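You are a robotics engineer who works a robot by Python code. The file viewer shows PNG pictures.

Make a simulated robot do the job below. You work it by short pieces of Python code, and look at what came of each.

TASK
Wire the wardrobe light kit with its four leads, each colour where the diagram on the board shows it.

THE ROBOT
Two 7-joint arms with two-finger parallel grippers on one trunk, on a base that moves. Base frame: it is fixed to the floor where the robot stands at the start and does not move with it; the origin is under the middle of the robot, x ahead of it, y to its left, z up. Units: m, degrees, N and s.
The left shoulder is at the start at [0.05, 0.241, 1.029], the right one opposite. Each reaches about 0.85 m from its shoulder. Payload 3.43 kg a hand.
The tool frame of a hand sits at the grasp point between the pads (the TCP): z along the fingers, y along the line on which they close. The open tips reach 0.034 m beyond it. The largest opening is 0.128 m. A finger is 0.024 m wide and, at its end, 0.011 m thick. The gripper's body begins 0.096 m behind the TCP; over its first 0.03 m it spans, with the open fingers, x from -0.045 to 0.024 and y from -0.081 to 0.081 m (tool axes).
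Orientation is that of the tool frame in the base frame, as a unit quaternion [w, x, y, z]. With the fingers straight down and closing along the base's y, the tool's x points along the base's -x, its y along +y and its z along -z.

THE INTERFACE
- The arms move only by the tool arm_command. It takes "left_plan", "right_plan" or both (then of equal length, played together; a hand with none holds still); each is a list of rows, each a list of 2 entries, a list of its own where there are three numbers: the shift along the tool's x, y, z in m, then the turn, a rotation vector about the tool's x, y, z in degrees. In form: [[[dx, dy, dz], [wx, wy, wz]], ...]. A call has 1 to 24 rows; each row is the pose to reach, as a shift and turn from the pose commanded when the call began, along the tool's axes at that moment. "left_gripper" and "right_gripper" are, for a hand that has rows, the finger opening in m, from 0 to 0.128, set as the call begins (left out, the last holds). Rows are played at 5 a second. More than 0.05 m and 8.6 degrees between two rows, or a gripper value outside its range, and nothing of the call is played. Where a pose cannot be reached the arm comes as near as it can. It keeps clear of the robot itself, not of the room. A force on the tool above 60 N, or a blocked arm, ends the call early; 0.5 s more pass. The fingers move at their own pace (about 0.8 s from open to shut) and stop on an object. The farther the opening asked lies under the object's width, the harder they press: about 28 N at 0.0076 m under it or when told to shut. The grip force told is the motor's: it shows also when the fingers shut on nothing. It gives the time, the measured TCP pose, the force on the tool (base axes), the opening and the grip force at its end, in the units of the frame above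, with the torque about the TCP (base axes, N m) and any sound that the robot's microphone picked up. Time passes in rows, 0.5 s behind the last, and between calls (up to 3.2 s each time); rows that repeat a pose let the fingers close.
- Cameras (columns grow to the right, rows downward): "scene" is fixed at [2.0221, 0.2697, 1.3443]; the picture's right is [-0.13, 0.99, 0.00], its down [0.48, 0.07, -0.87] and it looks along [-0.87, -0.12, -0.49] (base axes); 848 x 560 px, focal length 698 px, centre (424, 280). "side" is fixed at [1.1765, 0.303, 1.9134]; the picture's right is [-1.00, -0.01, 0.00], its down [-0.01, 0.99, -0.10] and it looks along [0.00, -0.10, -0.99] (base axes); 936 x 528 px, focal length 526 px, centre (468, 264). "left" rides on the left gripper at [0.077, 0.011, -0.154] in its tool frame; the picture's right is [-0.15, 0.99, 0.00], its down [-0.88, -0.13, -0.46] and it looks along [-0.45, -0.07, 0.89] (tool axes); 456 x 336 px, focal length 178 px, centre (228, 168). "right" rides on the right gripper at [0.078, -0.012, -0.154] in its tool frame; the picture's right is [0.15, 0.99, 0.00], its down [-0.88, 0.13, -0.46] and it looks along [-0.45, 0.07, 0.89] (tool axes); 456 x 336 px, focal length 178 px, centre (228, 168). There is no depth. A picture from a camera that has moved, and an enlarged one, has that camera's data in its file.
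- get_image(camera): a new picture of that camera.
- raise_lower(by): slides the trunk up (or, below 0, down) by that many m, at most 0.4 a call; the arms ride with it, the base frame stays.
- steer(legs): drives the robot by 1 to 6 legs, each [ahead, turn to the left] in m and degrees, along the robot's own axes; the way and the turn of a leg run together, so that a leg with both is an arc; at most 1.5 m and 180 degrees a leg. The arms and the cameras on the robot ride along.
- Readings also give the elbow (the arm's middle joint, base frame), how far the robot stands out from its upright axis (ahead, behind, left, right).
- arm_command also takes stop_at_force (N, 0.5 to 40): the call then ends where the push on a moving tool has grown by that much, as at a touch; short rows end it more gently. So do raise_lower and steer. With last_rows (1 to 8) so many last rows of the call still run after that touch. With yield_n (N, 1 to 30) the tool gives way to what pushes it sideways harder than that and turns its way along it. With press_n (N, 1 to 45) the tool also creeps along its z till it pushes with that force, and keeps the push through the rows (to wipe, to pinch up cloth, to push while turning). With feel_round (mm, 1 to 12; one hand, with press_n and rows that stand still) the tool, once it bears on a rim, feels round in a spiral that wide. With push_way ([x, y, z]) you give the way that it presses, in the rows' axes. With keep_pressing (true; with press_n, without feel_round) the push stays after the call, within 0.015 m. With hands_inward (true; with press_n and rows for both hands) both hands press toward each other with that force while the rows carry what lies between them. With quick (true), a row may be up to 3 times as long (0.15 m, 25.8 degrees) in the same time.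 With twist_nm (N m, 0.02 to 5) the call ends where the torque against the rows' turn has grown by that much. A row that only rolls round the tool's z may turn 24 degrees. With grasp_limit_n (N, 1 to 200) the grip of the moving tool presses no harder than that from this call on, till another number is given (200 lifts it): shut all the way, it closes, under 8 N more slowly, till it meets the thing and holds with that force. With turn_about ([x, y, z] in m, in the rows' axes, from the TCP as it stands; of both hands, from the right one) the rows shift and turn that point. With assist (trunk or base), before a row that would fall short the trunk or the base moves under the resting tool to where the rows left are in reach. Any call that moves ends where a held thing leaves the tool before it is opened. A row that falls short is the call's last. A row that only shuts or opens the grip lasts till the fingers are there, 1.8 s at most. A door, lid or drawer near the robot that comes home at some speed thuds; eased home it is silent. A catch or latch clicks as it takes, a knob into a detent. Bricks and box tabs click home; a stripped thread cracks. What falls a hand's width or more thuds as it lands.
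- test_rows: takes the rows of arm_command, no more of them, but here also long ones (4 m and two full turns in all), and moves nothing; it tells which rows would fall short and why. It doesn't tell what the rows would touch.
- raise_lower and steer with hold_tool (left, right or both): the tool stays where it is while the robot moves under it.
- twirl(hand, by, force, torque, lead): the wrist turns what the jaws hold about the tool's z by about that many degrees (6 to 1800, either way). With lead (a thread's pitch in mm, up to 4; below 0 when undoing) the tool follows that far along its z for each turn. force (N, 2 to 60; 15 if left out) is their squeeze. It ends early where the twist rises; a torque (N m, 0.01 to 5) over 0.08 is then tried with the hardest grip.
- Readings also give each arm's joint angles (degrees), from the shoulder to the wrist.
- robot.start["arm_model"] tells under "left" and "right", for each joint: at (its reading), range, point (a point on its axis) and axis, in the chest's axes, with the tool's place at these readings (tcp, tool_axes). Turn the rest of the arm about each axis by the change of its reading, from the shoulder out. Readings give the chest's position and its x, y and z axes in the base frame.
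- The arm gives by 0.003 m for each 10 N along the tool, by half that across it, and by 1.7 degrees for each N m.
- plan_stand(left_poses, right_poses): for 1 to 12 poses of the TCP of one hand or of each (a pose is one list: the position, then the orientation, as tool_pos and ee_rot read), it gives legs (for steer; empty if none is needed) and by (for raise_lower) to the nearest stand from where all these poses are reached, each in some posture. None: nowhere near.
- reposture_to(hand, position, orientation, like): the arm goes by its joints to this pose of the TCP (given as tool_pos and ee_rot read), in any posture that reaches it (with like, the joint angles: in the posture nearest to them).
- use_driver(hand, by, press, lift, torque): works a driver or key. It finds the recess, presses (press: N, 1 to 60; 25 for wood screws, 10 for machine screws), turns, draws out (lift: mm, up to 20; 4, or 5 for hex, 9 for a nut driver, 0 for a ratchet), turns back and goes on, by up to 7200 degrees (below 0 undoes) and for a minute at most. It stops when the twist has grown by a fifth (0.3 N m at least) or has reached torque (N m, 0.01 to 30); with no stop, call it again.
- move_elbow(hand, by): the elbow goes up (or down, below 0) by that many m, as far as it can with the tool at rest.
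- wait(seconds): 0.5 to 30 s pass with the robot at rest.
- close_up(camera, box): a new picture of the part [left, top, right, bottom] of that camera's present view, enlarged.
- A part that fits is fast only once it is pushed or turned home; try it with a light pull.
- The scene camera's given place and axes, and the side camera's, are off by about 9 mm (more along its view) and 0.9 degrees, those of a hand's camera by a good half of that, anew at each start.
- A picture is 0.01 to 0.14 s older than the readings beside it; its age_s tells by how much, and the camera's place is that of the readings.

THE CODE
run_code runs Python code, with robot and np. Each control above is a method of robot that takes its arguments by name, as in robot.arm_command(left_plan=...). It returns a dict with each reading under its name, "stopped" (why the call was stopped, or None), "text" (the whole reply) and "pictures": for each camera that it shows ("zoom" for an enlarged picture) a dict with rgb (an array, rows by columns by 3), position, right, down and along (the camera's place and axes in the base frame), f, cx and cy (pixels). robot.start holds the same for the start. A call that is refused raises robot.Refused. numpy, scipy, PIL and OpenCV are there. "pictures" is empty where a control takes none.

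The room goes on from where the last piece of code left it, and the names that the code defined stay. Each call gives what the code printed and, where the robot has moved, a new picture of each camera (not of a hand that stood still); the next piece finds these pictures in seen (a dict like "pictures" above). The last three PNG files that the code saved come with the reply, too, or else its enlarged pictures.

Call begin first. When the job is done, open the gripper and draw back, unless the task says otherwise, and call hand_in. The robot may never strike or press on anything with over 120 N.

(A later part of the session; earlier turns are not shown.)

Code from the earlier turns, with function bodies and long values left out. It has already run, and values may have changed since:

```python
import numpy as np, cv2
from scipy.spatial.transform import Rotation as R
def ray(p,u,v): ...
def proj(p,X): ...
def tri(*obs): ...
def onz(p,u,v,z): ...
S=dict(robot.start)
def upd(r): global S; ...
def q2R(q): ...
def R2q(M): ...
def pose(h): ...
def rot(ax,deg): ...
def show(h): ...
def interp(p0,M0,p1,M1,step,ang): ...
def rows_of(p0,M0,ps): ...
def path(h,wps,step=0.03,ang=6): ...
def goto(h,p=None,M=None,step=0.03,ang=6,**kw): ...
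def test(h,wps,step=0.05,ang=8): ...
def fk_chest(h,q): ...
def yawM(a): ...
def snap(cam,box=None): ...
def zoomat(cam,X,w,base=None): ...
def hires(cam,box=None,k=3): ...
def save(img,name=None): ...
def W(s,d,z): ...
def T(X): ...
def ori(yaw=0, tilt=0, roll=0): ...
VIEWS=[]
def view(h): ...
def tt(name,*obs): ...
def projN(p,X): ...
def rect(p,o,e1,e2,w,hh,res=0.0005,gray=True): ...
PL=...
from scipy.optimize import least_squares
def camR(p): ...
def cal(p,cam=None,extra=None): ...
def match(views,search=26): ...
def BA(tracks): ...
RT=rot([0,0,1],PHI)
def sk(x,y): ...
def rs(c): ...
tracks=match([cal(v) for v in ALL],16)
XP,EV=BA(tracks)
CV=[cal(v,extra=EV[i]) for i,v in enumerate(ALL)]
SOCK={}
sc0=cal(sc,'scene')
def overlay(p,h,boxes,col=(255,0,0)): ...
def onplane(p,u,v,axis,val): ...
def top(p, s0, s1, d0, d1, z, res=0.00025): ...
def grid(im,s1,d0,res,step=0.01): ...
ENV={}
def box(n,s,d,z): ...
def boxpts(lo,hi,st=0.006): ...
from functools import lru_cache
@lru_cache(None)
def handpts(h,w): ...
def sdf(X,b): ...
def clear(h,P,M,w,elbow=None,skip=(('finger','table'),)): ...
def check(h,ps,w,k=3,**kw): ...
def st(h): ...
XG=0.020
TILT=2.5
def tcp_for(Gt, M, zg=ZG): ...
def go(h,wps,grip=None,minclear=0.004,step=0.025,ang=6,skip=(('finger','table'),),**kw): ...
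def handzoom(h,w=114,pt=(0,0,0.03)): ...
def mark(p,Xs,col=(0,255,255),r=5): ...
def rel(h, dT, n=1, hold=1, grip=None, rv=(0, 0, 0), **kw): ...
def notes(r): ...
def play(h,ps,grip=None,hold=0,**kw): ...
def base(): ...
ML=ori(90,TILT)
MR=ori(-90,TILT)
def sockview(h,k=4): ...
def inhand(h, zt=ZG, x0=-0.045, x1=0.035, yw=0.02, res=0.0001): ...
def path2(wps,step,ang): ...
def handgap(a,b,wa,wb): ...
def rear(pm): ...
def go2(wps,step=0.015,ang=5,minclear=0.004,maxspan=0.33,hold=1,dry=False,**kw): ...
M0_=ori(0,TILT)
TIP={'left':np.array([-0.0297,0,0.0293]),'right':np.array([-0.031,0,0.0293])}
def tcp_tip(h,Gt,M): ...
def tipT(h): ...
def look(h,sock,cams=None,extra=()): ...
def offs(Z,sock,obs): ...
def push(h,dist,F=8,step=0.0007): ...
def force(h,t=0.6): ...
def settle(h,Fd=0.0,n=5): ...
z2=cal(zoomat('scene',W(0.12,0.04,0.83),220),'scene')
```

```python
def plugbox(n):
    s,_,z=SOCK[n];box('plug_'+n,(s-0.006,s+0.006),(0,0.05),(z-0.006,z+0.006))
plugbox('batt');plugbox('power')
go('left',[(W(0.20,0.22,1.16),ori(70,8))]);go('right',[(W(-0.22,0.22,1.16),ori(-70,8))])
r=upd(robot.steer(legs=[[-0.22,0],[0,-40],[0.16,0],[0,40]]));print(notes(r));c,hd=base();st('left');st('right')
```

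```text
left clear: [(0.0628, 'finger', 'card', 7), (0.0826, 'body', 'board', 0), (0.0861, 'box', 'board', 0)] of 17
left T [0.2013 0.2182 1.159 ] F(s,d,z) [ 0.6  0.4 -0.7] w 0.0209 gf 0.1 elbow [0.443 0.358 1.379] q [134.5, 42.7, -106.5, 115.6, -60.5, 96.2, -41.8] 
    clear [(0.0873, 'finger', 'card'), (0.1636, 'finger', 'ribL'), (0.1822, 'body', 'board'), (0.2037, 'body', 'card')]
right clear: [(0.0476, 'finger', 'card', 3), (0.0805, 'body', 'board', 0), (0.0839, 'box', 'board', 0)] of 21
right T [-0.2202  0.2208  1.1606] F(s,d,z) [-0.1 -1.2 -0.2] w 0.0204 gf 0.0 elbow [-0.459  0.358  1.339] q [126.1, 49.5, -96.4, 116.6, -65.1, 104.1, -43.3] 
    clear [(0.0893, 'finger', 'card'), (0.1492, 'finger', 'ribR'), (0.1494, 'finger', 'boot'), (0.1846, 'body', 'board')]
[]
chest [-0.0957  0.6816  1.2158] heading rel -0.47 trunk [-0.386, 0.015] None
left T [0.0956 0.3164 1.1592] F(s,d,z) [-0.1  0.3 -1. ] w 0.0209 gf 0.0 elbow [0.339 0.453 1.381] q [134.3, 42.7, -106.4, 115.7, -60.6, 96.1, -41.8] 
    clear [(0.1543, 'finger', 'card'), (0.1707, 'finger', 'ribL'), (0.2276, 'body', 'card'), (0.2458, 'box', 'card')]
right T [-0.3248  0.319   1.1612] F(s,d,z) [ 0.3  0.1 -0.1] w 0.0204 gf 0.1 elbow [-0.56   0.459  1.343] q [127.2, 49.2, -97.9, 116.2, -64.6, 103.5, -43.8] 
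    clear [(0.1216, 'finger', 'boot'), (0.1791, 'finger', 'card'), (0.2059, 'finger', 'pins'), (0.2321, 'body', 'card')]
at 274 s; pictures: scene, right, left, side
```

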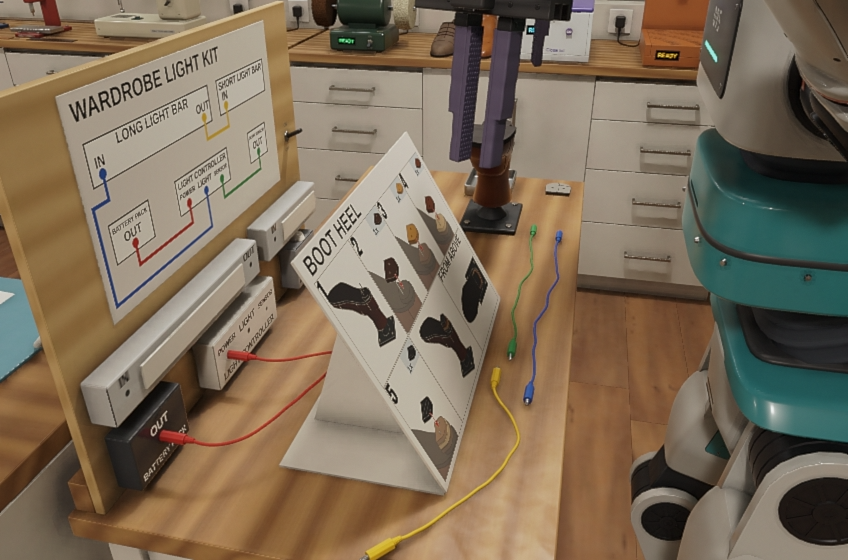

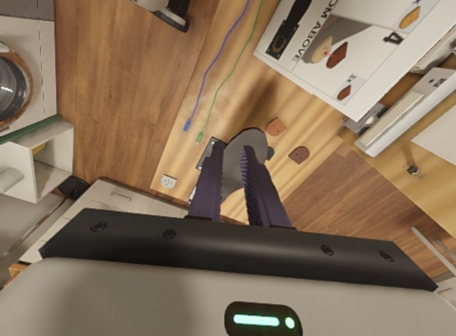

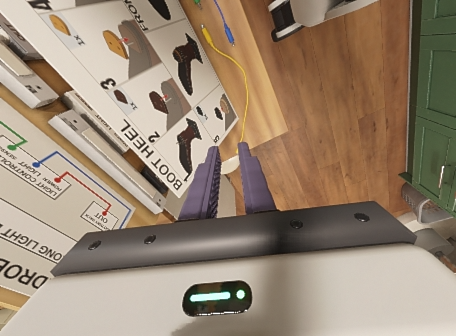

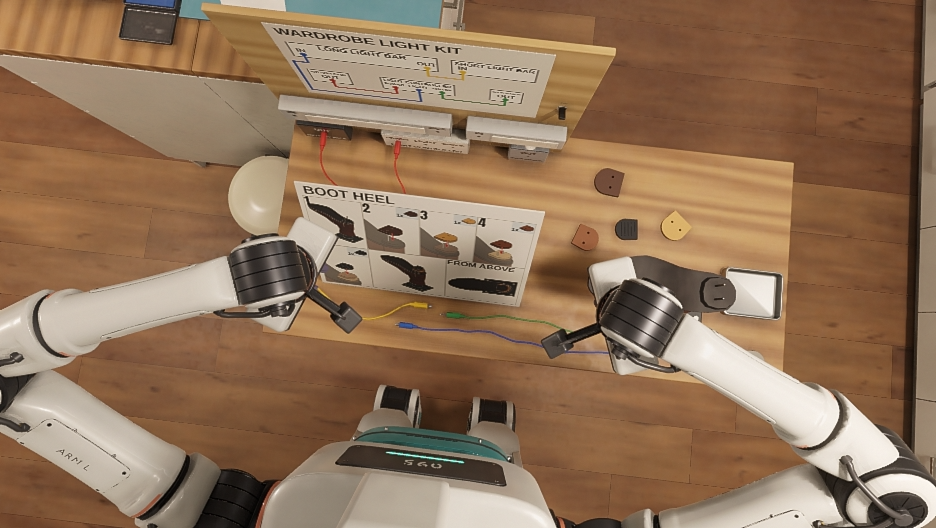

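```python
def approach(h,sh,yaw,grip=0.023,via=(),xg=XG,zhi=0.90,**kw):
    M=ori(yaw,TILT);fw=RT.T@(-M[:,0]);fw[2]=0;fw/=np.linalg.norm(fw)
    G=np.array([sh[0],sh[1],0.7868])-xg*fw
    wps=list(via)+[(tcp_for((G[0],G[1],zhi),M),M),(tcp_for((G[0],G[1],0.805),M),M)]
    t=test(h,wps);assert 'every row' in t['text']
    go(h,wps,grip=grip,step=0.02,hold=1,**kw)
    go(h,[(tcp_for(G+[0,0,0.002],M),M)],step=0.004,hold=2,stop_at_force=3,**kw)
    P,Mm=pose(h);zt=(P[2]-0.7855)/-Mm[2,2];print('plug plane z_tool',zt)
    save(inhand(h,zt))
approach('left',(-0.0855,0.3457),90,via=[(W(-0.02,0.36,1.08),ML)])
```

```text
every row is in reach
left clear: [(0.0174, 'finger', 'card', 52), (0.02, 'finger', 'base', 52), (0.0389, 'body', 'card', 52)] of 53
left T [-0.1064  0.3453  0.8312] F(s,d,z) [-0.4 -0.7 -0.2] w 0.0228 gf 0.0 elbow [0.114 0.326 1.259] q [100.4, -2.3, -128.4, 102.4, -86.3, 52.7, 9.8] 
    clear [(0.0159, 'finger', 'card'), (0.018, 'finger', 'base'), (0.0377, 'body', 'card'), (0.0716, 'body', 'ribR')]
left clear: [(0.0119, 'finger', 'card', 1), (0.0132, 'finger', 'base', 1), (0.0307, 'body', 'card', 1)] of 2
left T [-0.1059  0.344   0.819 ] F(s,d,z) [0.2 0.  0.1] w 0.0228 gf 0.1 elbow [0.111 0.32  1.251] q [98.7, -2.8, -129.5, 101.2, -87.5, 51.8, 10.6] 
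    clear [(0.0101, 'finger', 'card'), (0.0114, 'finger', 'base'), (0.0303, 'body', 'card'), (0.0663, 'box', 'card')]
plug plane z_tool 0.03352981628210009
saved v039_.png (399, 799, 3)
at 280 s; pictures: scene, left, side, v039_.png
```

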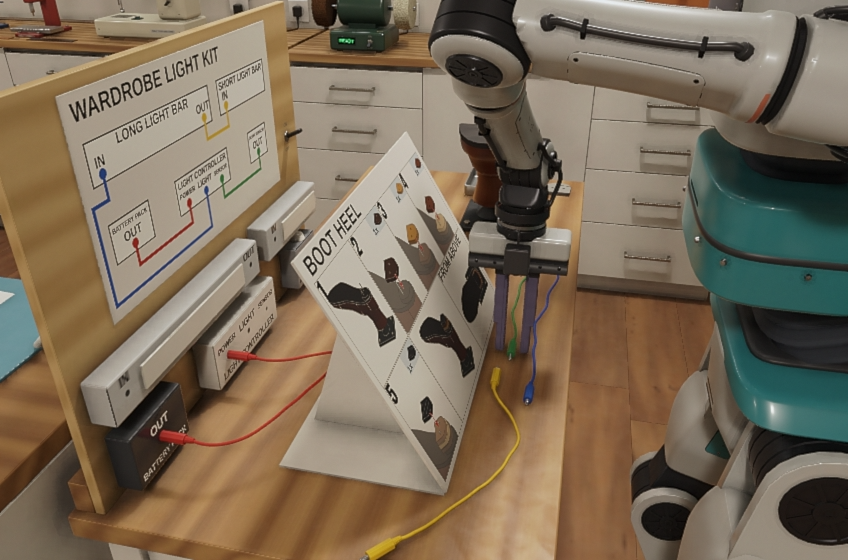

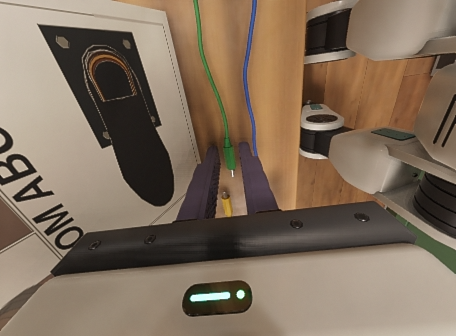

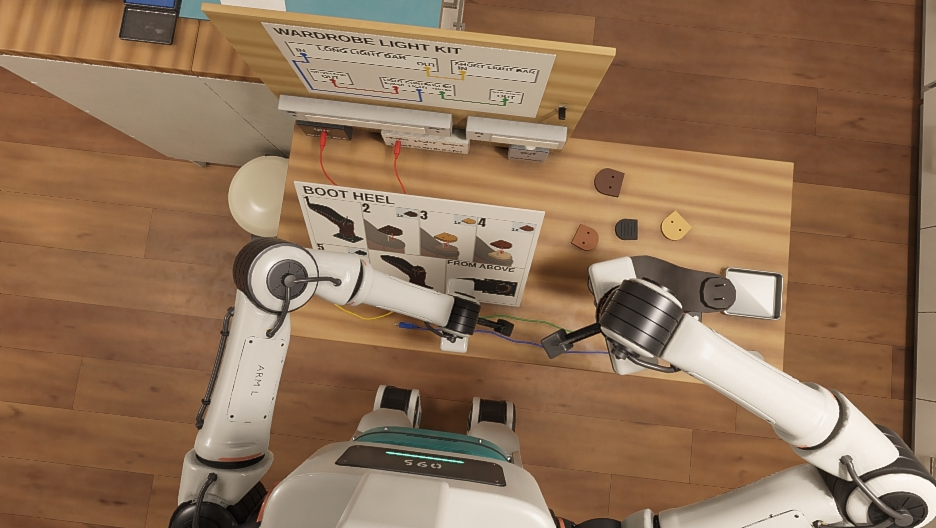

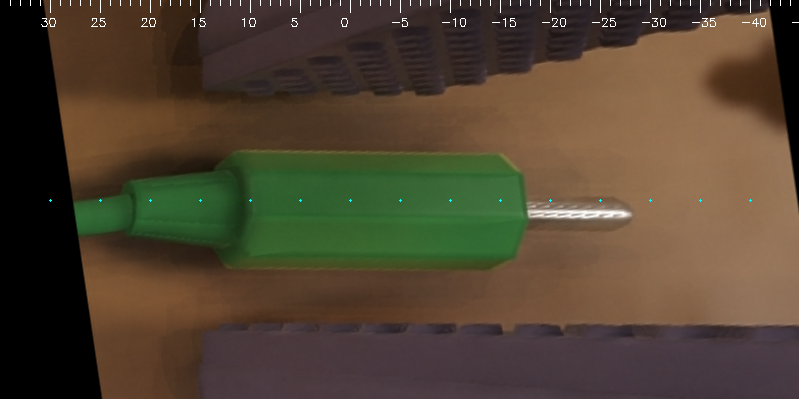

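```python
REF={n:cv2.GaussianBlur(rect(CV[k],*PL[n]),(0,0),1.2) for n,k in(('card',19),('diag',18),('sock',19))}
def locate(h,planes=('card','diag','sock'),search=24,box=None):
    v=cal(hires(h,box or [0,0,456,224],3),h);X=[];U=[]
    for name in planes:
        o,e1,e2,w,hh=PL[name];I0=REF[name];I=np.pad(cv2.GaussianBlur(rect(v,*PL[name]),(0,0),1.2),search+28)
        cs=[(int(round((P_-o)@e1/0.0005)),int(round((P_-o)@e2/0.0005))) for P_,(n,_) in zip(XP,tracks) if n==name]
        for x,y in cs:
            tp=I0[y-28:y+29,x-28:x+29]
            if tp.shape!=(57,57):continue
            m=cv2.matchTemplate(I[y:y+2*(search+28)+1,x:x+2*(search+28)+1],tp,cv2.TM_CCOEFF_NORMED);_,mx,_,(a,b)=cv2.minMaxLoc(m)
            if mx<0.85 or a in(0,2*search) or b in(0,2*search):continue
            da=0.5*(m[b,a-1]-m[b,a+1])/(m[b,a-1]-2*mx+m[b,a+1]);db=0.5*(m[b-1,a]-m[b+1,a])/(m[b-1,a]-2*mx+m[b+1,a])
            X.append(o+x*0.0005*e1+y*0.0005*e2);U.append(proj(v,o+(x+a-search+da)*0.0005*e1+(y+b-search+db)*0.0005*e2))
    X=np.array(X);U=np.array(U);P,M=pose(h)
    if len(X)<4: print('too few',len(X));return None
    def f(c):
        Rr=R.from_rotvec(RT@c[3:]).as_matrix();q=dict(v);q['position']=P+RT@c[:3]+Rr@(v['position']-P)
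        for k in('right','down','along'): q[k]=Rr@v[k]
        return np.r_[(projN(q,X)[0]-U).ravel()/0.5,c[3:]/0.006]
    o=least_squares(f,np.zeros(6),loss='soft_l1',x_scale=0.001);print(h,'n',len(X),'true-read mm',(o.x[:3]*1000).round(1),'deg',np.degrees(o.x[3:]).round(2),'res',np.median(np.abs(o.fun)).round(2));return o.x
locate('left');locate('right')
P,Mm=pose('left');z=cal(zoomat('scene',P,142,sc0),'scene')
save(overlay(z,'left',[((-0.012,0.0114,0),(0.012,0.0224,0.034)),((-0.012,-0.0224,0),(0.012,-0.0114,0.034))]))
```

```text
left n 5 true-read mm [2.6 0.5 2.2] deg [-0.38 -0.07  0.03] res 0.71
right n 17 true-read mm [ 0.3 -1.1 -0.1] deg [ 0.02  0.04 -0.04] res 0.11
saved v040_.png (560, 848, 3)
at 280 s; pictures: v040_.png
```

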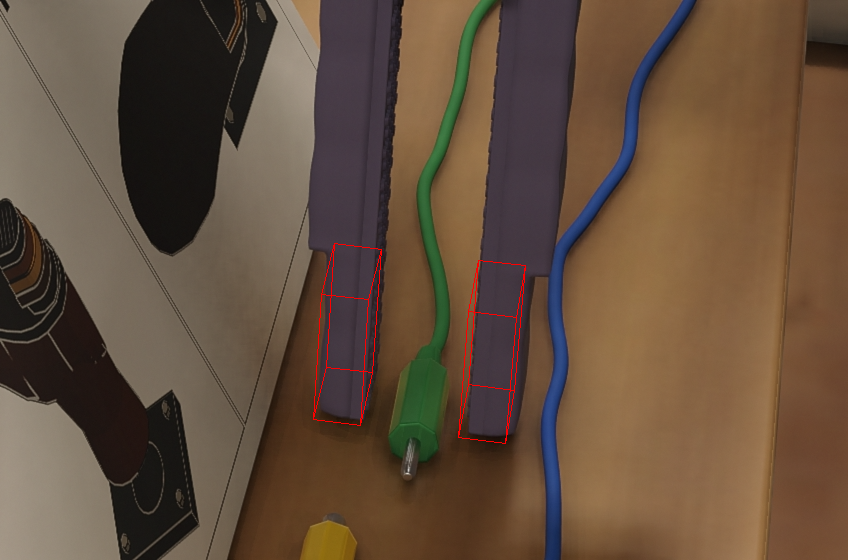

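```python
def touch(h,maxd=0.009):
    r=rel(h,(0,0,-maxd),n=int(maxd/0.0006),hold=2,stop_at_force=2.5);P,M=pose(h)
    print('touch',bool(r['stopped']),'tcp z',P[2],'F',S[h+'_contact_force']);rel(h,(0,0,0.0005),hold=1)
rel('left',(-0.0045,0.0008,0),n=2);touch('left');st('left');save(inhand('left',0.029))
```

```text
touch True tcp z 0.814 F [-0.7, -0.3, 1.0]
left T [-0.1117  0.3462  0.8142] F(s,d,z) [ 0.1 -0.7 -0.3] w 0.0228 gf 0.1 elbow [0.107 0.324 1.246] q [97.9, -3.9, -129.4, 100.0, -87.7, 51.9, 10.9] 
    clear [(0.0122, 'finger', 'card'), (0.0135, 'finger', 'base'), (0.0297, 'body', 'card'), (0.0658, 'box', 'card')]
saved v041_.png (399, 799, 3)
at 284 s; pictures: scene, left, side, v041_.png
```

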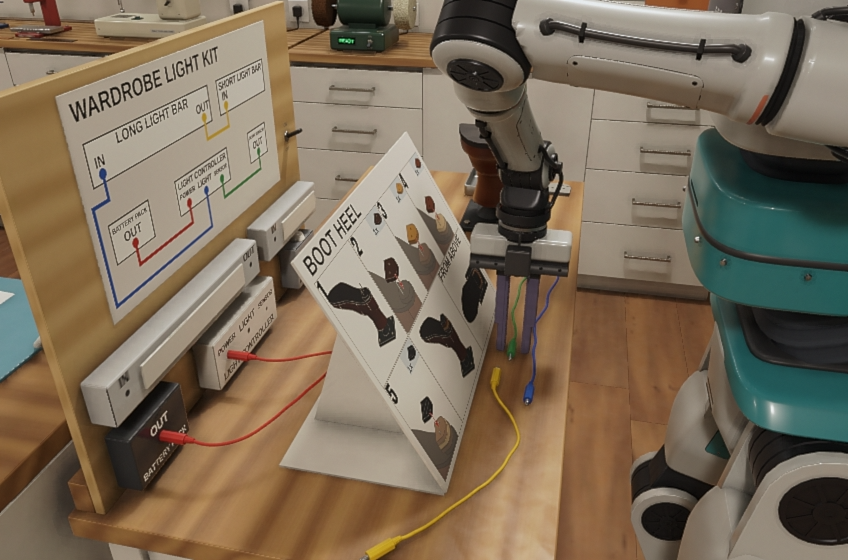

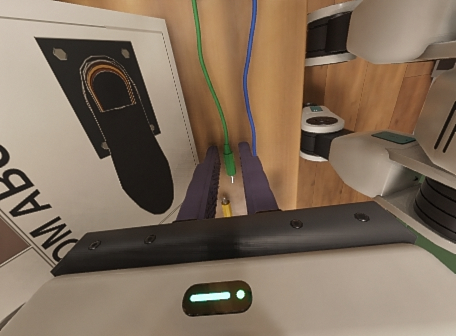

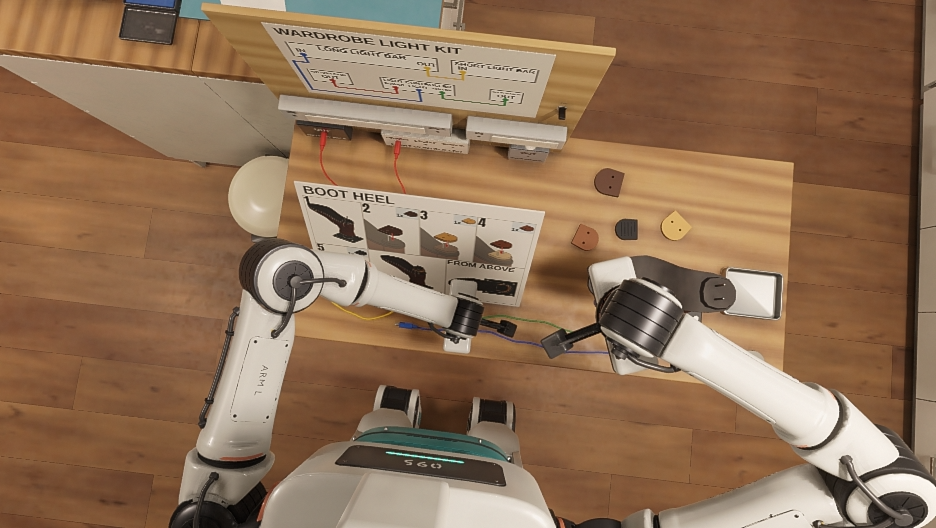

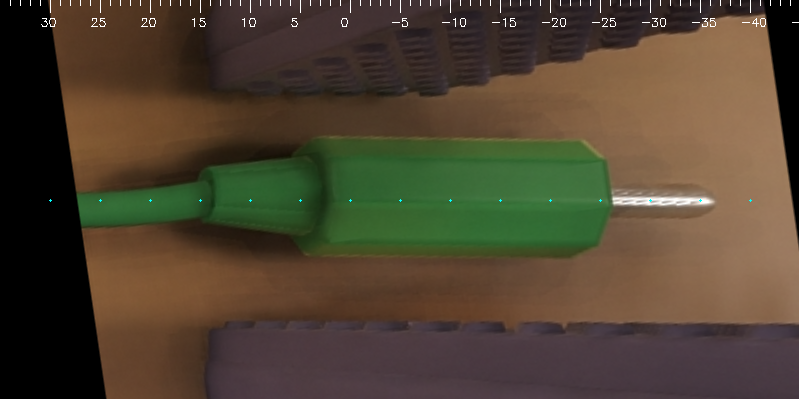

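```python
rel('left',(0.0028,0,0),n=2);rel('left',(0,0,0),hold=4,grip=0.0);st('left')
save(inhand('left',0.029))
wps=[(W(-0.10,0.347,0.86),ML),(W(-0.05,0.352,0.90),ML),(W(0.088,0.355,0.90),ML)];test('left',wps)
go('left',wps,step=0.01,hold=2)
z=cal(zoomat('side',W(-0.28,0.345,0.786),156),'side')
save(grid(top(z,-0.38,-0.2,0.29,0.41,0.786,0.0002),-0.2,0.29,0.0002,0.005))
```

```text
left T [-0.1085  0.3464  0.8157] F(s,d,z) [-0.3  0.1 -0.4] w 0.0104 gf 27.7 elbow [0.109 0.323 1.245] q [98.1, -3.3, -129.5, 100.6, -87.9, 51.8, 10.9] 
    clear [(0.0189, 'finger', 'card'), (0.0203, 'finger', 'base'), (0.0307, 'body', 'card'), (0.0667, 'box', 'card')]
saved v042_.png (399, 799, 3)
every row is in reach
left clear: [(0.0194, 'finger', 'card', 0), (0.0209, 'finger', 'base', 0), (0.0345, 'body', 'card', 0)] of 33
left T [0.089  0.3557 0.9009] F(s,d,z) [ 0.2 -1.1 -0.7] w 0.0104 gf 28.2 elbow [0.341 0.399 1.274] q [107.4, 42.8, -126.9, 129.9, -96.2, 65.6, -5.1] 
    clear [(0.0657, 'finger', 'card'), (0.0809, 'body', 'card'), (0.0814, 'body', 'ribL'), (0.0875, 'finger', 'base')]
saved v043_.png (600, 899, 3)
at 292 s; pictures: scene, left, side, v042_.png, v043_.png
```

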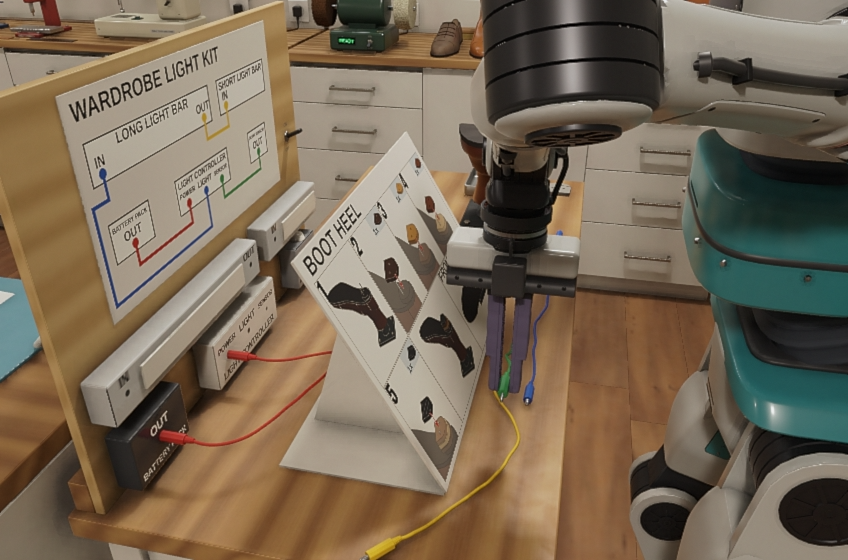

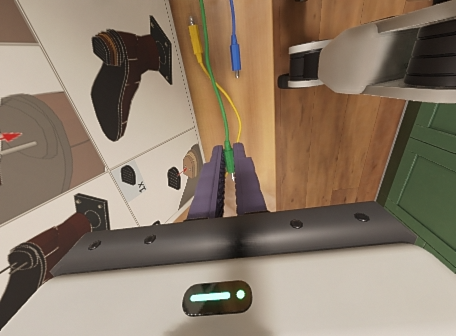

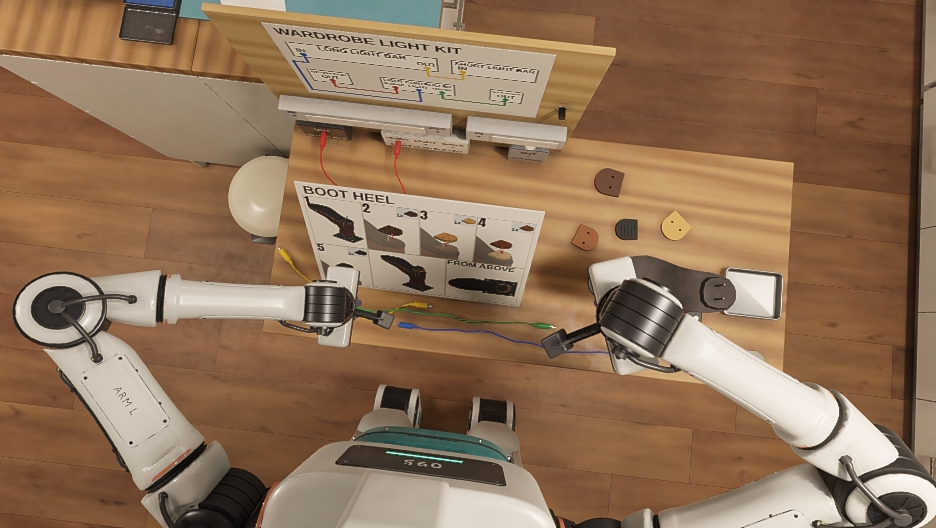

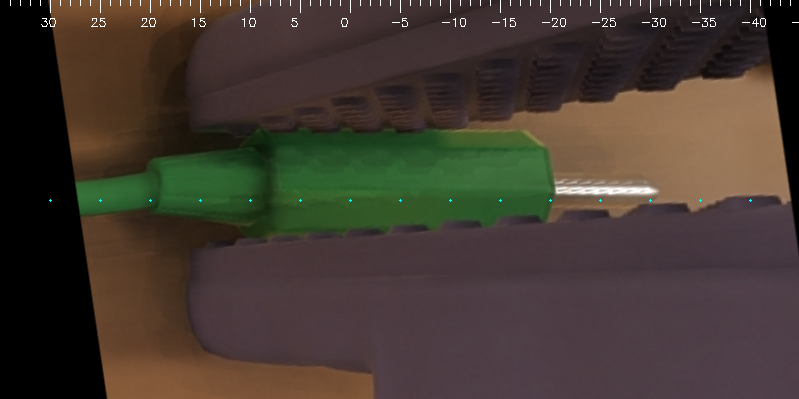

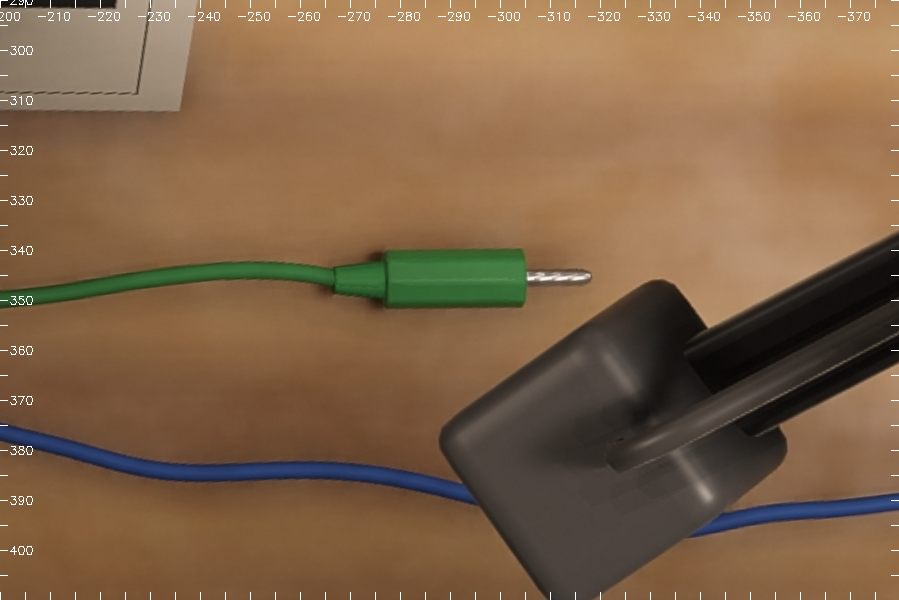

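```python
MOUNT={}
for h_ in('left','right'):
    vs=[v for v in VIEWS if v['cam']==h_]
    MOUNT[h_]=(np.median([v['tool'][1].T@(np.array(v['position'])-v['tool'][0]) for v in vs],0),R.from_matrix([v['tool'][1].T@camR(v) for v in vs]).mean().as_matrix())
    print(h_,MOUNT[h_][0],np.std([v['tool'][1].T@(np.array(v['position'])-v['tool'][0]) for v in vs],0))
def toolof(z,h):
    M=camR(z)@MOUNT[h][1].T;return np.array(z['position'])-M@MOUNT[h][0],M
def handzoom(h,w=114,pt=(0,0,0.03)):
    b=snap(h);P,M=toolof(b,h);z0=zoomat(h,P+M@np.array(pt),w,b);z=cal(z0,h);z['tool']=toolof(z0,h);return z
a=inhand('left',0.029)
rel('left',(0.015,0,0),n=3,hold=2)
approach('right',(-0.290,0.3455),-90,via=[(W(-0.265,0.36,1.08),MR)])
touch('right');save(np.vstack([a,inhand('right',0.029)]))
```

```text
left [ 0.0776  0.0108 -0.1544] [0.0006 0.0007 0.0008]
right [ 0.0782 -0.0107 -0.1548] [0.0007 0.0016 0.0006]
every row is in reach
right clear: [(0.0178, 'box', 'boot', 37), (0.027, 'finger', 'card', 45), (0.0291, 'finger', 'base', 45)] of 46
right T [-0.2683  0.3468  0.8321] F(s,d,z) [-0.4 -0.3 -0.4] w 0.0225 gf 0.0 elbow [-0.522  0.386  1.214] q [91.2, 38.8, -122.6, 121.6, -107.4, 65.1, -3.7] 
    clear [(0.0183, 'box', 'boot'), (0.0272, 'finger', 'card'), (0.0289, 'finger', 'base'), (0.0363, 'flange', 'boot')]
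right clear: [(0.0178, 'box', 'boot', 1), (0.024, 'finger', 'card', 1), (0.0252, 'finger', 'base', 1)] of 2
right T [-0.2704  0.3436  0.8194] F(s,d,z) [-0.3 -0.9  0.4] w 0.0225 gf 0.1 elbow [-0.516  0.382  1.207] q [92.4, 37.9, -124.8, 120.7, -107.1, 63.1, -3.6] 
    clear [(0.0159, 'box', 'boot'), (0.0246, 'finger', 'card'), (0.0256, 'finger', 'base'), (0.0304, 'body', 'card')]
plug plane z_tool 0.03393001965408021
saved v044_.png (399, 799, 3)
touch True tcp z 0.8147 F [0.5, -0.1, 0.9]
saved v045_.png (798, 799, 3)
at 302 s; pictures: scene, right, left, side, v044_.png, v045_.png
```

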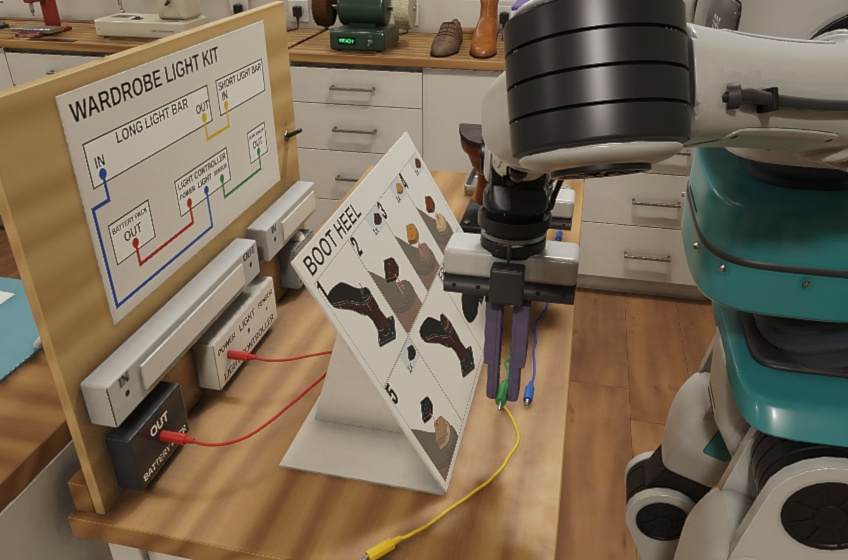

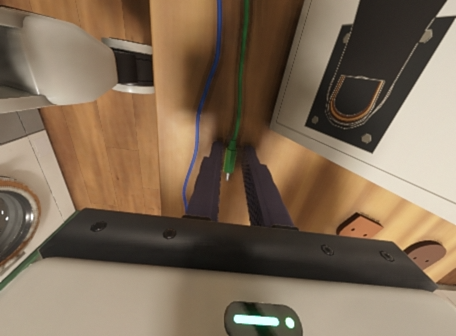

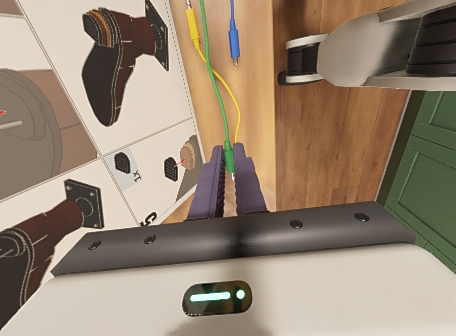

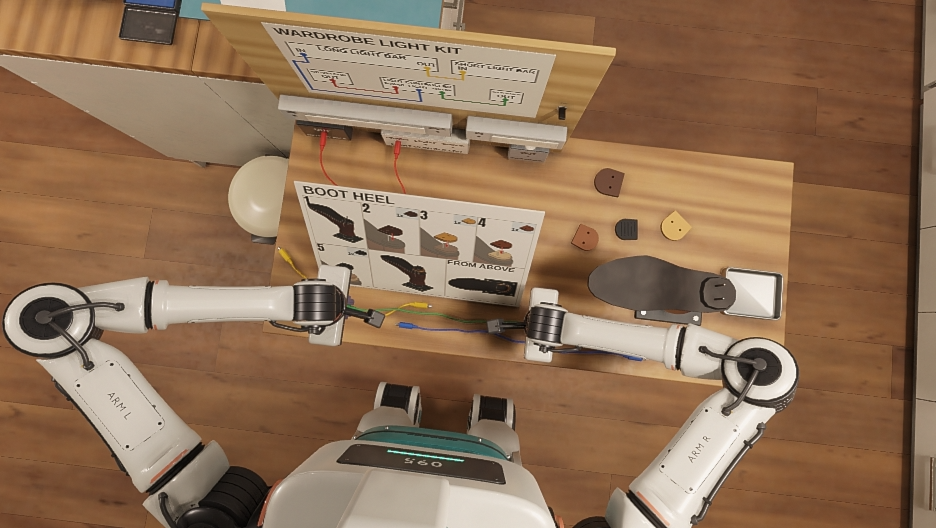

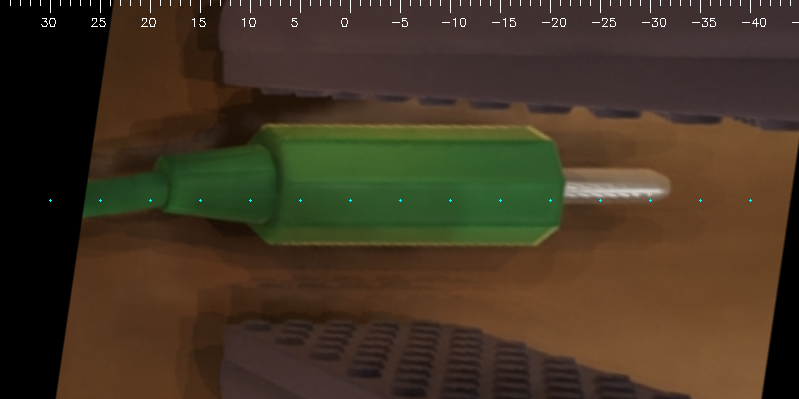

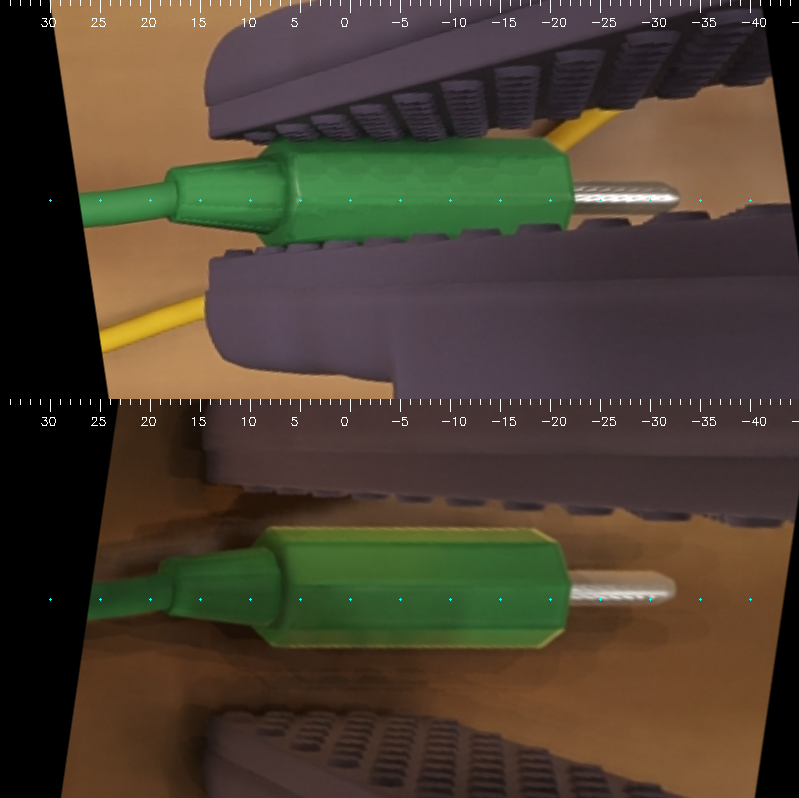

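```python
P,M=pose('left');z=cal(zoomat('scene',P-0.15*M[:,2],260,sc0),'scene')
HB2=[((-0.024,-0.073,-0.146),(0.024,0.073,-0.096)),((-0.045,-0.019,-0.146),(-0.024,0.019,-0.10))]
im=overlay(z,'left',HB2)
for zz in(-0.15,-0.165,-0.18,-0.195):
    c=np.array([P+M@np.array([0.037*np.cos(a),0.037*np.sin(a),zz]) for a in np.linspace(0,6.283,60)]);cv2.polylines(im,[projN(z,c)[0].astype(np.int32)],True,(0,255,0),1)
save(im)
print('toggle from side/scene zooms')
zs=cal(snap('side',[520,85,600,165]),'side');zc=cal(snap('scene',[255,100,335,165]),'scene')
tt('tip',(zs,481,222),(zc,474,260));tt('root',(zs,482,155),(zc,358,315));print(T(CV[13]['position']))
print(onplane(CV[13],911,375,2,1.034),onplane(CV[13],908,400,2,1.034))
```

```text
saved v046_.png (560, 848, 3)
toggle from side/scene zooms
tip T [-0.251  -0.0056  1.0317] err [0.0001 0.0001]
root T [-0.2511 -0.0285  1.0203] err [0.0001 0.0001]
[-0.2047  0.1026  1.2594]
[-0.2455 -0.001   1.034 ] [-0.2561 -0.0033  1.034 ]
at 302 s; pictures: v046_.png
```

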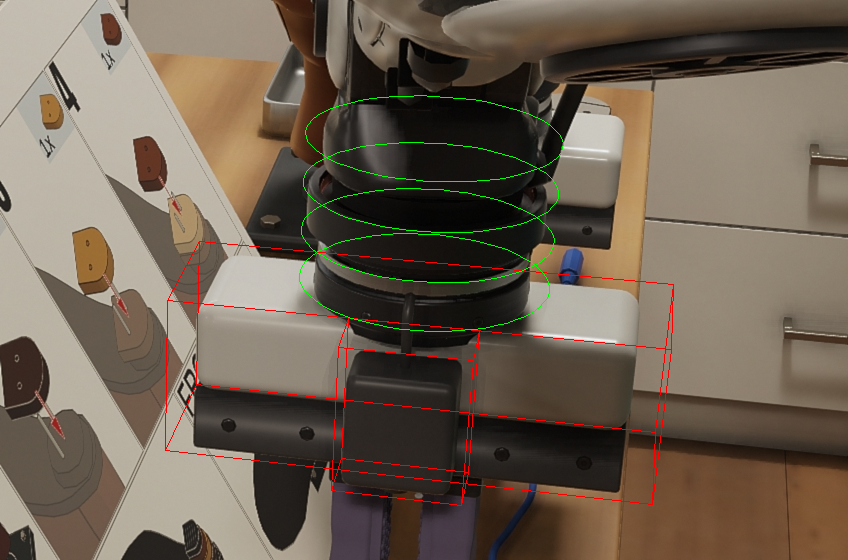

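```python
@lru_cache(None)
def handpts(h,w):
    sg=1 if h=='left' else -1;hl=max(0.070,w/2+0.018);parts={}
    parts['body']=boxpts((-0.024,-hl,-0.146),(0.024,hl,-0.096));parts['box']=boxpts((-0.045,-0.02,-0.146),(-0.024,0.02,-0.098))
    parts['cam']=boxpts((0.06,sg*0.012-0.017,-0.187),(0.098,sg*0.012+0.017,-0.147))
    f=np.vstack([boxpts((-0.012,w/2,0.0),(0.012,w/2+0.011,0.034),0.004),boxpts((-0.012,w/2,-0.096),(0.012,w/2+0.019,0.005),0.004)])
    parts['finger']=np.vstack([f,f*[1,-1,1]])
    parts['flange']=np.array([[0.037*np.cos(a),0.037*np.sin(a),z] for a in np.linspace(0,6.283,40) for z in np.linspace(-0.146,-0.21,12)])
    out={k:(v,0.) for k,v in parts.items()}
    out['wrist']=(np.array([[0,0,-0.236]]),0.047)
    return out
box('toggle',(-0.258,-0.244),(-0.029,-0.001),(1.012,1.038))
TIP['right']=np.array([-0.033,0,0.0305]);TIP['left']=np.array([-0.033,0,0.0305])
for ro in(0,-3,-6,-9):
    Mx=ori(0,TILT,ro)
    for dd in(0.005,-0.014): print(ro,dd,clear('right',tcp_tip('right',(-0.2164,dd,0.83),Mx),Mx,0.011)[:5],[c for c in clear('right',tcp_tip('right',(-0.2164,dd,0.83),Mx),Mx,0.011) if c[2]=='toggle'][0])
rel('right',(0.0005,0.0007,0),n=1);rel('right',(0,0,0),hold=4,grip=0.0);st('right');save(inhand('right',0.029))
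```

```text
0 0.005 [(0.0083, 'cam', 'card'), (0.0093, 'box', 'toggle'), (0.0175, 'flange', 'toggle'), (0.0179, 'box', 'shortbar'), (0.0235, 'body', 'toggle')] (0.0093, 'box', 'toggle')
0 -0.014 [(0.0031, 'flange', 'toggle'), (0.0061, 'finger', 'diffS'), (0.0068, 'finger', 'door'), (0.0071, 'body', 'toggle'), (0.0086, 'box', 'board')] (0.0031, 'flange', 'toggle')
-3 0.005 [(0.008, 'cam', 'card'), (0.0167, 'box', 'shortbar'), (0.0175, 'box', 'toggle'), (0.0225, 'body', 'shortbar'), (0.023, 'body', 'toggle')] (0.0175, 'box', 'toggle')
-3 -0.014 [(0.0053, 'body', 'toggle'), (0.006, 'finger', 'diffS'), (0.0068, 'finger', 'door'), (0.0086, 'box', 'board'), (0.0096, 'flange', 'toggle')] (0.0053, 'body', 'toggle')
-6 0.005 [(0.0079, 'cam', 'card'), (0.0151, 'box', 'shortbar'), (0.0207, 'body', 'shortbar'), (0.0227, 'body', 'toggle'), (0.0232, 'body', 'diffS')] (0.0227, 'body', 'toggle')
-6 -0.014 [(0.0038, 'body', 'toggle'), (0.006, 'finger', 'diffS'), (0.0068, 'finger', 'door'), (0.007, 'body', 'shortbar'), (0.0086, 'box', 'board')] (0.0038, 'body', 'toggle')
-9 0.005 [(0.0079, 'cam', 'card'), (0.0132, 'box', 'shortbar'), (0.0197, 'body', 'shortbar'), (0.0208, 'body', 'diffS'), (0.0226, 'body', 'toggle')] (0.0226, 'body', 'toggle')
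-9 -0.014 [(0.0025, 'body', 'shortbar'), (0.0037, 'body', 'toggle'), (0.006, 'finger', 'diffS'), (0.0068, 'finger', 'door'), (0.0086, 'box', 'board')] (0.0037, 'body', 'toggle')
right T [-0.2691  0.3455  0.8145] F(s,d,z) [-0.2 -0.  -0.2] w 0.0107 gf 27.8 elbow [-0.517  0.379  1.205] q [91.6, 37.6, -125.0, 120.4, -108.0, 62.8, -3.1] 
    clear [(0.0245, 'box', 'boot'), (0.0274, 'finger', 'card'), (0.0287, 'finger', 'base'), (0.032, 'body', 'card')]
saved v047_.png (399, 799, 3)
at 304 s; pictures: scene, right, side, v047_.png
```

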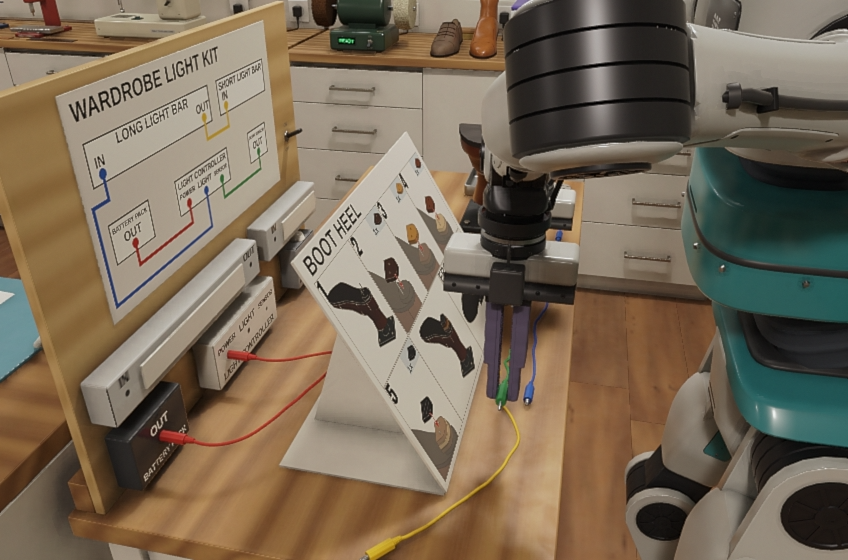

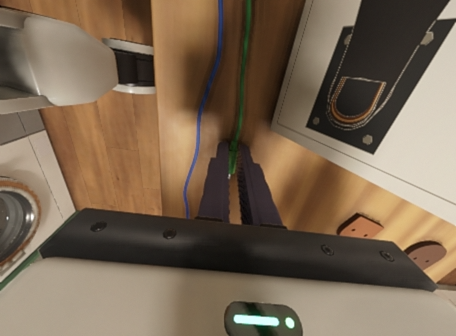

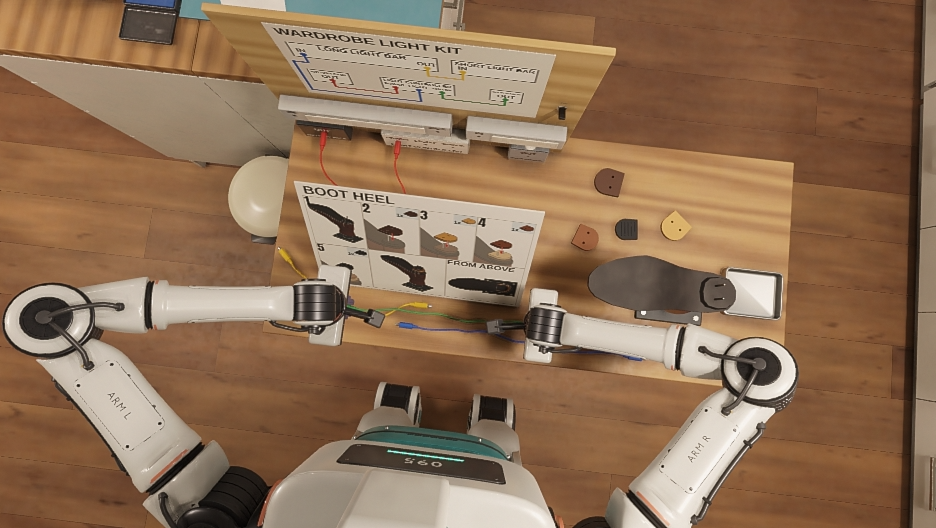

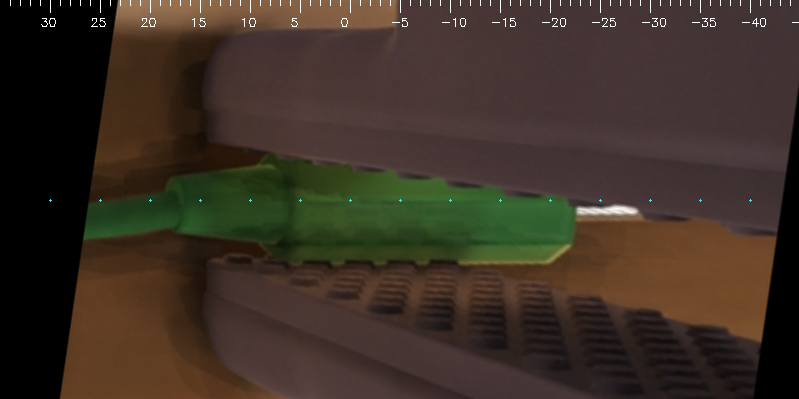

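```python
a=np.array([0,-0.029,1.020]);b=np.array([0,-0.001,1.034]);e=(b-a)/np.linalg.norm(b-a)
ENV['toggle']=(np.array([-0.251,0,0])+(a+b)/2,np.array([[1,0,0],e,np.cross([1,0,0],e)]).T,np.array([0.007,0.0165,0.006]))
go2([((W(0.085,0.355,0.91),ML),(W(-0.262,0.35,0.88),MR)),((W(0.09,0.34,1.05),ML),(W(-0.255,0.34,1.05),MR)),((W(0.09,0.30,1.19),ori(90,8)),(W(-0.255,0.30,1.19),ori(-90,8)))],step=0.02,maxspan=0.36)
```

```text
left clear: [(0.0648, 'finger', 'card', 0), (0.0829, 'body', 'card', 0), (0.0837, 'body', 'ribL', 0)] of 50
right clear: [(0.0254, 'box', 'boot', 0), (0.0274, 'finger', 'card', 0), (0.0287, 'finger', 'base', 0)] of 50
hand gap 0.099 span max 0.348 end 0.319
every row is in reach
left T [0.088  0.2993 1.1913] F(s,d,z) [ 0.9 -0.1  0.2] w 0.0103 gf 28.0 elbow [0.315 0.444 1.384] q [134.5, 37.8, -104.3, 104.5, -56.7, 102.4, -26.1] 
    clear [(0.1655, 'finger', 'card'), (0.1933, 'finger', 'ribL'), (0.246, 'body', 'card'), (0.2685, 'body', 'board')]
right T [-0.254   0.2995  1.1903] F(s,d,z) [-0.2  0.5  0. ] w 0.0107 gf 28.1 elbow [-0.489  0.424  1.378] q [129.4, 32.8, -98.1, 102.1, -58.1, 104.1, -22.4] 
    clear [(0.1633, 'finger', 'boot'), (0.165, 'finger', 'card'), (0.2117, 'finger', 'ribR'), (0.2453, 'body', 'card')]
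at 309 s; pictures: scene, right, left, side
```

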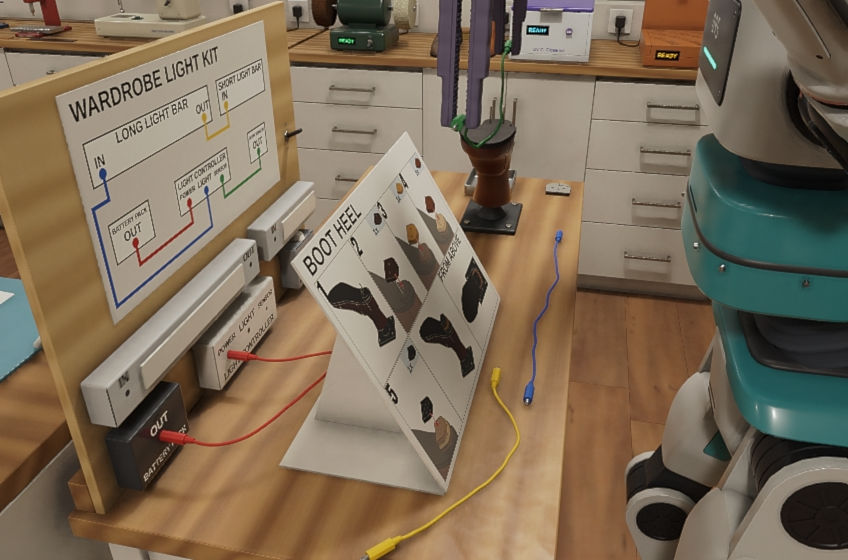

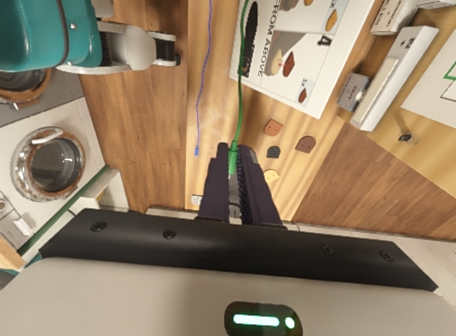

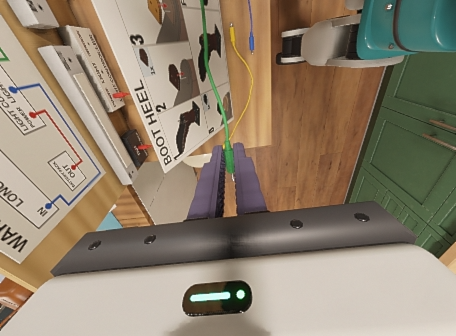

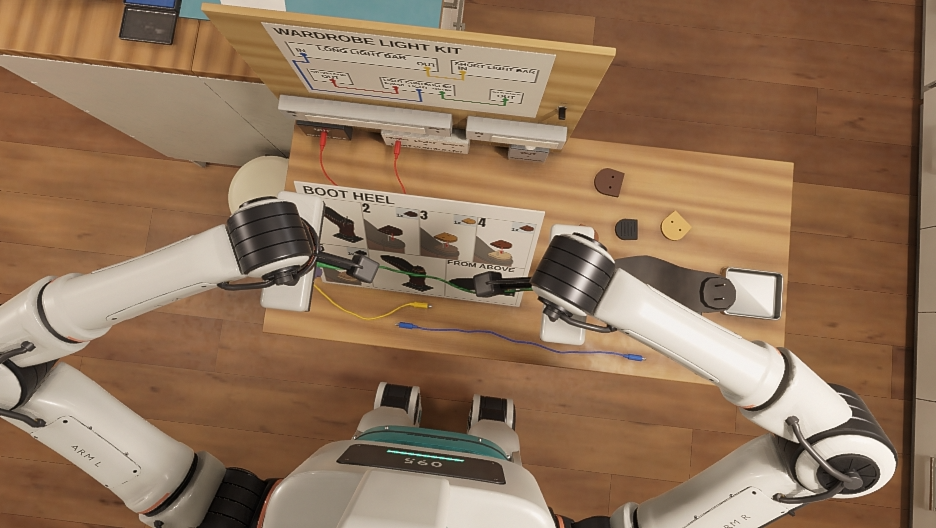

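```python
c,hd=base();r=upd(robot.steer(legs=[[c[1]-0.585,0]]));print(notes(r));base()
go2([((W(0.085,0.075,1.18),ori(90,8)),(W(-0.255,0.075,1.18),ori(-90,8))),((W(0.07,0.068,1.0),ML),(W(-0.255,0.068,1.0),MR))],step=0.02,maxspan=0.36)
go2([((W(0.02,0.066,0.985),ori(50,TILT)),(W(-0.265,0.066,0.99),ori(-50,TILT))),((W(-0.06,0.055,0.98),M0_),(W(-0.275,0.06,0.985),M0_)),((W(-0.06,0.045,0.93),M0_),(W(-0.28,0.06,0.96),M0_))],step=0.012,ang=5)
```

```text
chest [-0.0951  0.6817  1.2077] heading rel -0.45 trunk [-0.379, 0.022] None
[]
chest [-0.0963  0.5863  1.2082] heading rel -0.34 trunk [-0.38, 0.021] None
left clear: [(0.027, 'body', 'board', 39), (0.0517, 'body', 'card', 39), (0.0536, 'wrist', 'board', 39)] of 40
right clear: [(0.027, 'body', 'board', 39), (0.0411, 'finger', 'toggle', 39), (0.0517, 'body', 'card', 39)] of 40
hand gap 0.094 span max 0.317 end 0.294
every row is in reach
left T [0.0701 0.0671 0.9995] F(s,d,z) [ 0.6 -0.   0. ] w 0.0103 gf 27.6 elbow [0.279 0.269 1.291] q [108.0, 29.4, -112.4, 85.5, -74.6, 80.6, -38.0] 
    clear [(0.0257, 'body', 'board'), (0.0518, 'body', 'card'), (0.0521, 'wrist', 'board'), (0.0565, 'finger', 'longbar')]
right T [-0.2551  0.0672  0.9997] F(s,d,z) [ 0.4 -0.1 -0.1] w 0.0107 gf 27.7 elbow [-0.469  0.264  1.275] q [104.7, 28.1, -107.5, 83.8, -77.2, 83.3, -37.3] 
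    clear [(0.0259, 'body', 'board'), (0.0402, 'finger', 'toggle'), (0.052, 'body', 'card'), (0.0524, 'wrist', 'board')]
left clear: [(0.0228, 'body', 'board', 5), (0.0268, 'cam', 'card', 37), (0.0315, 'finger', 'longbar', 37)] of 38
right clear: [(0.0228, 'body', 'board', 5), (0.0301, 'box', 'toggle', 37), (0.0374, 'finger', 'toggle', 8)] of 38
hand gap 0.075 span max 0.291 end 0.223
every row is in reach
left T [-0.0579  0.0455  0.9304] F(s,d,z) [ 0.3  0.5 -0.5] w 0.0104 gf 28.0 elbow [0.178 0.229 1.235] q [95.9, 10.5, -107.7, 70.6, -80.9, 75.1, -121.6] 
    clear [(0.0266, 'cam', 'card'), (0.0318, 'finger', 'longbar'), (0.034, 'box', 'board'), (0.0341, 'finger', 'shortbar')]
right T [-0.2787  0.0616  0.9609] F(s,d,z) [ 0.1  0.4 -0.5] w 0.0108 gf 27.7 elbow [-0.495  0.272  1.244] q [99.3, 33.7, -105.5, 86.8, -83.6, 78.7, -128.7] 
    clear [(0.0319, 'box', 'toggle'), (0.0442, 'finger', 'diffS'), (0.0482, 'body', 'toggle'), (0.0482, 'finger', 'shortbar')]
at 321 s; pictures: scene, right, left, side
```

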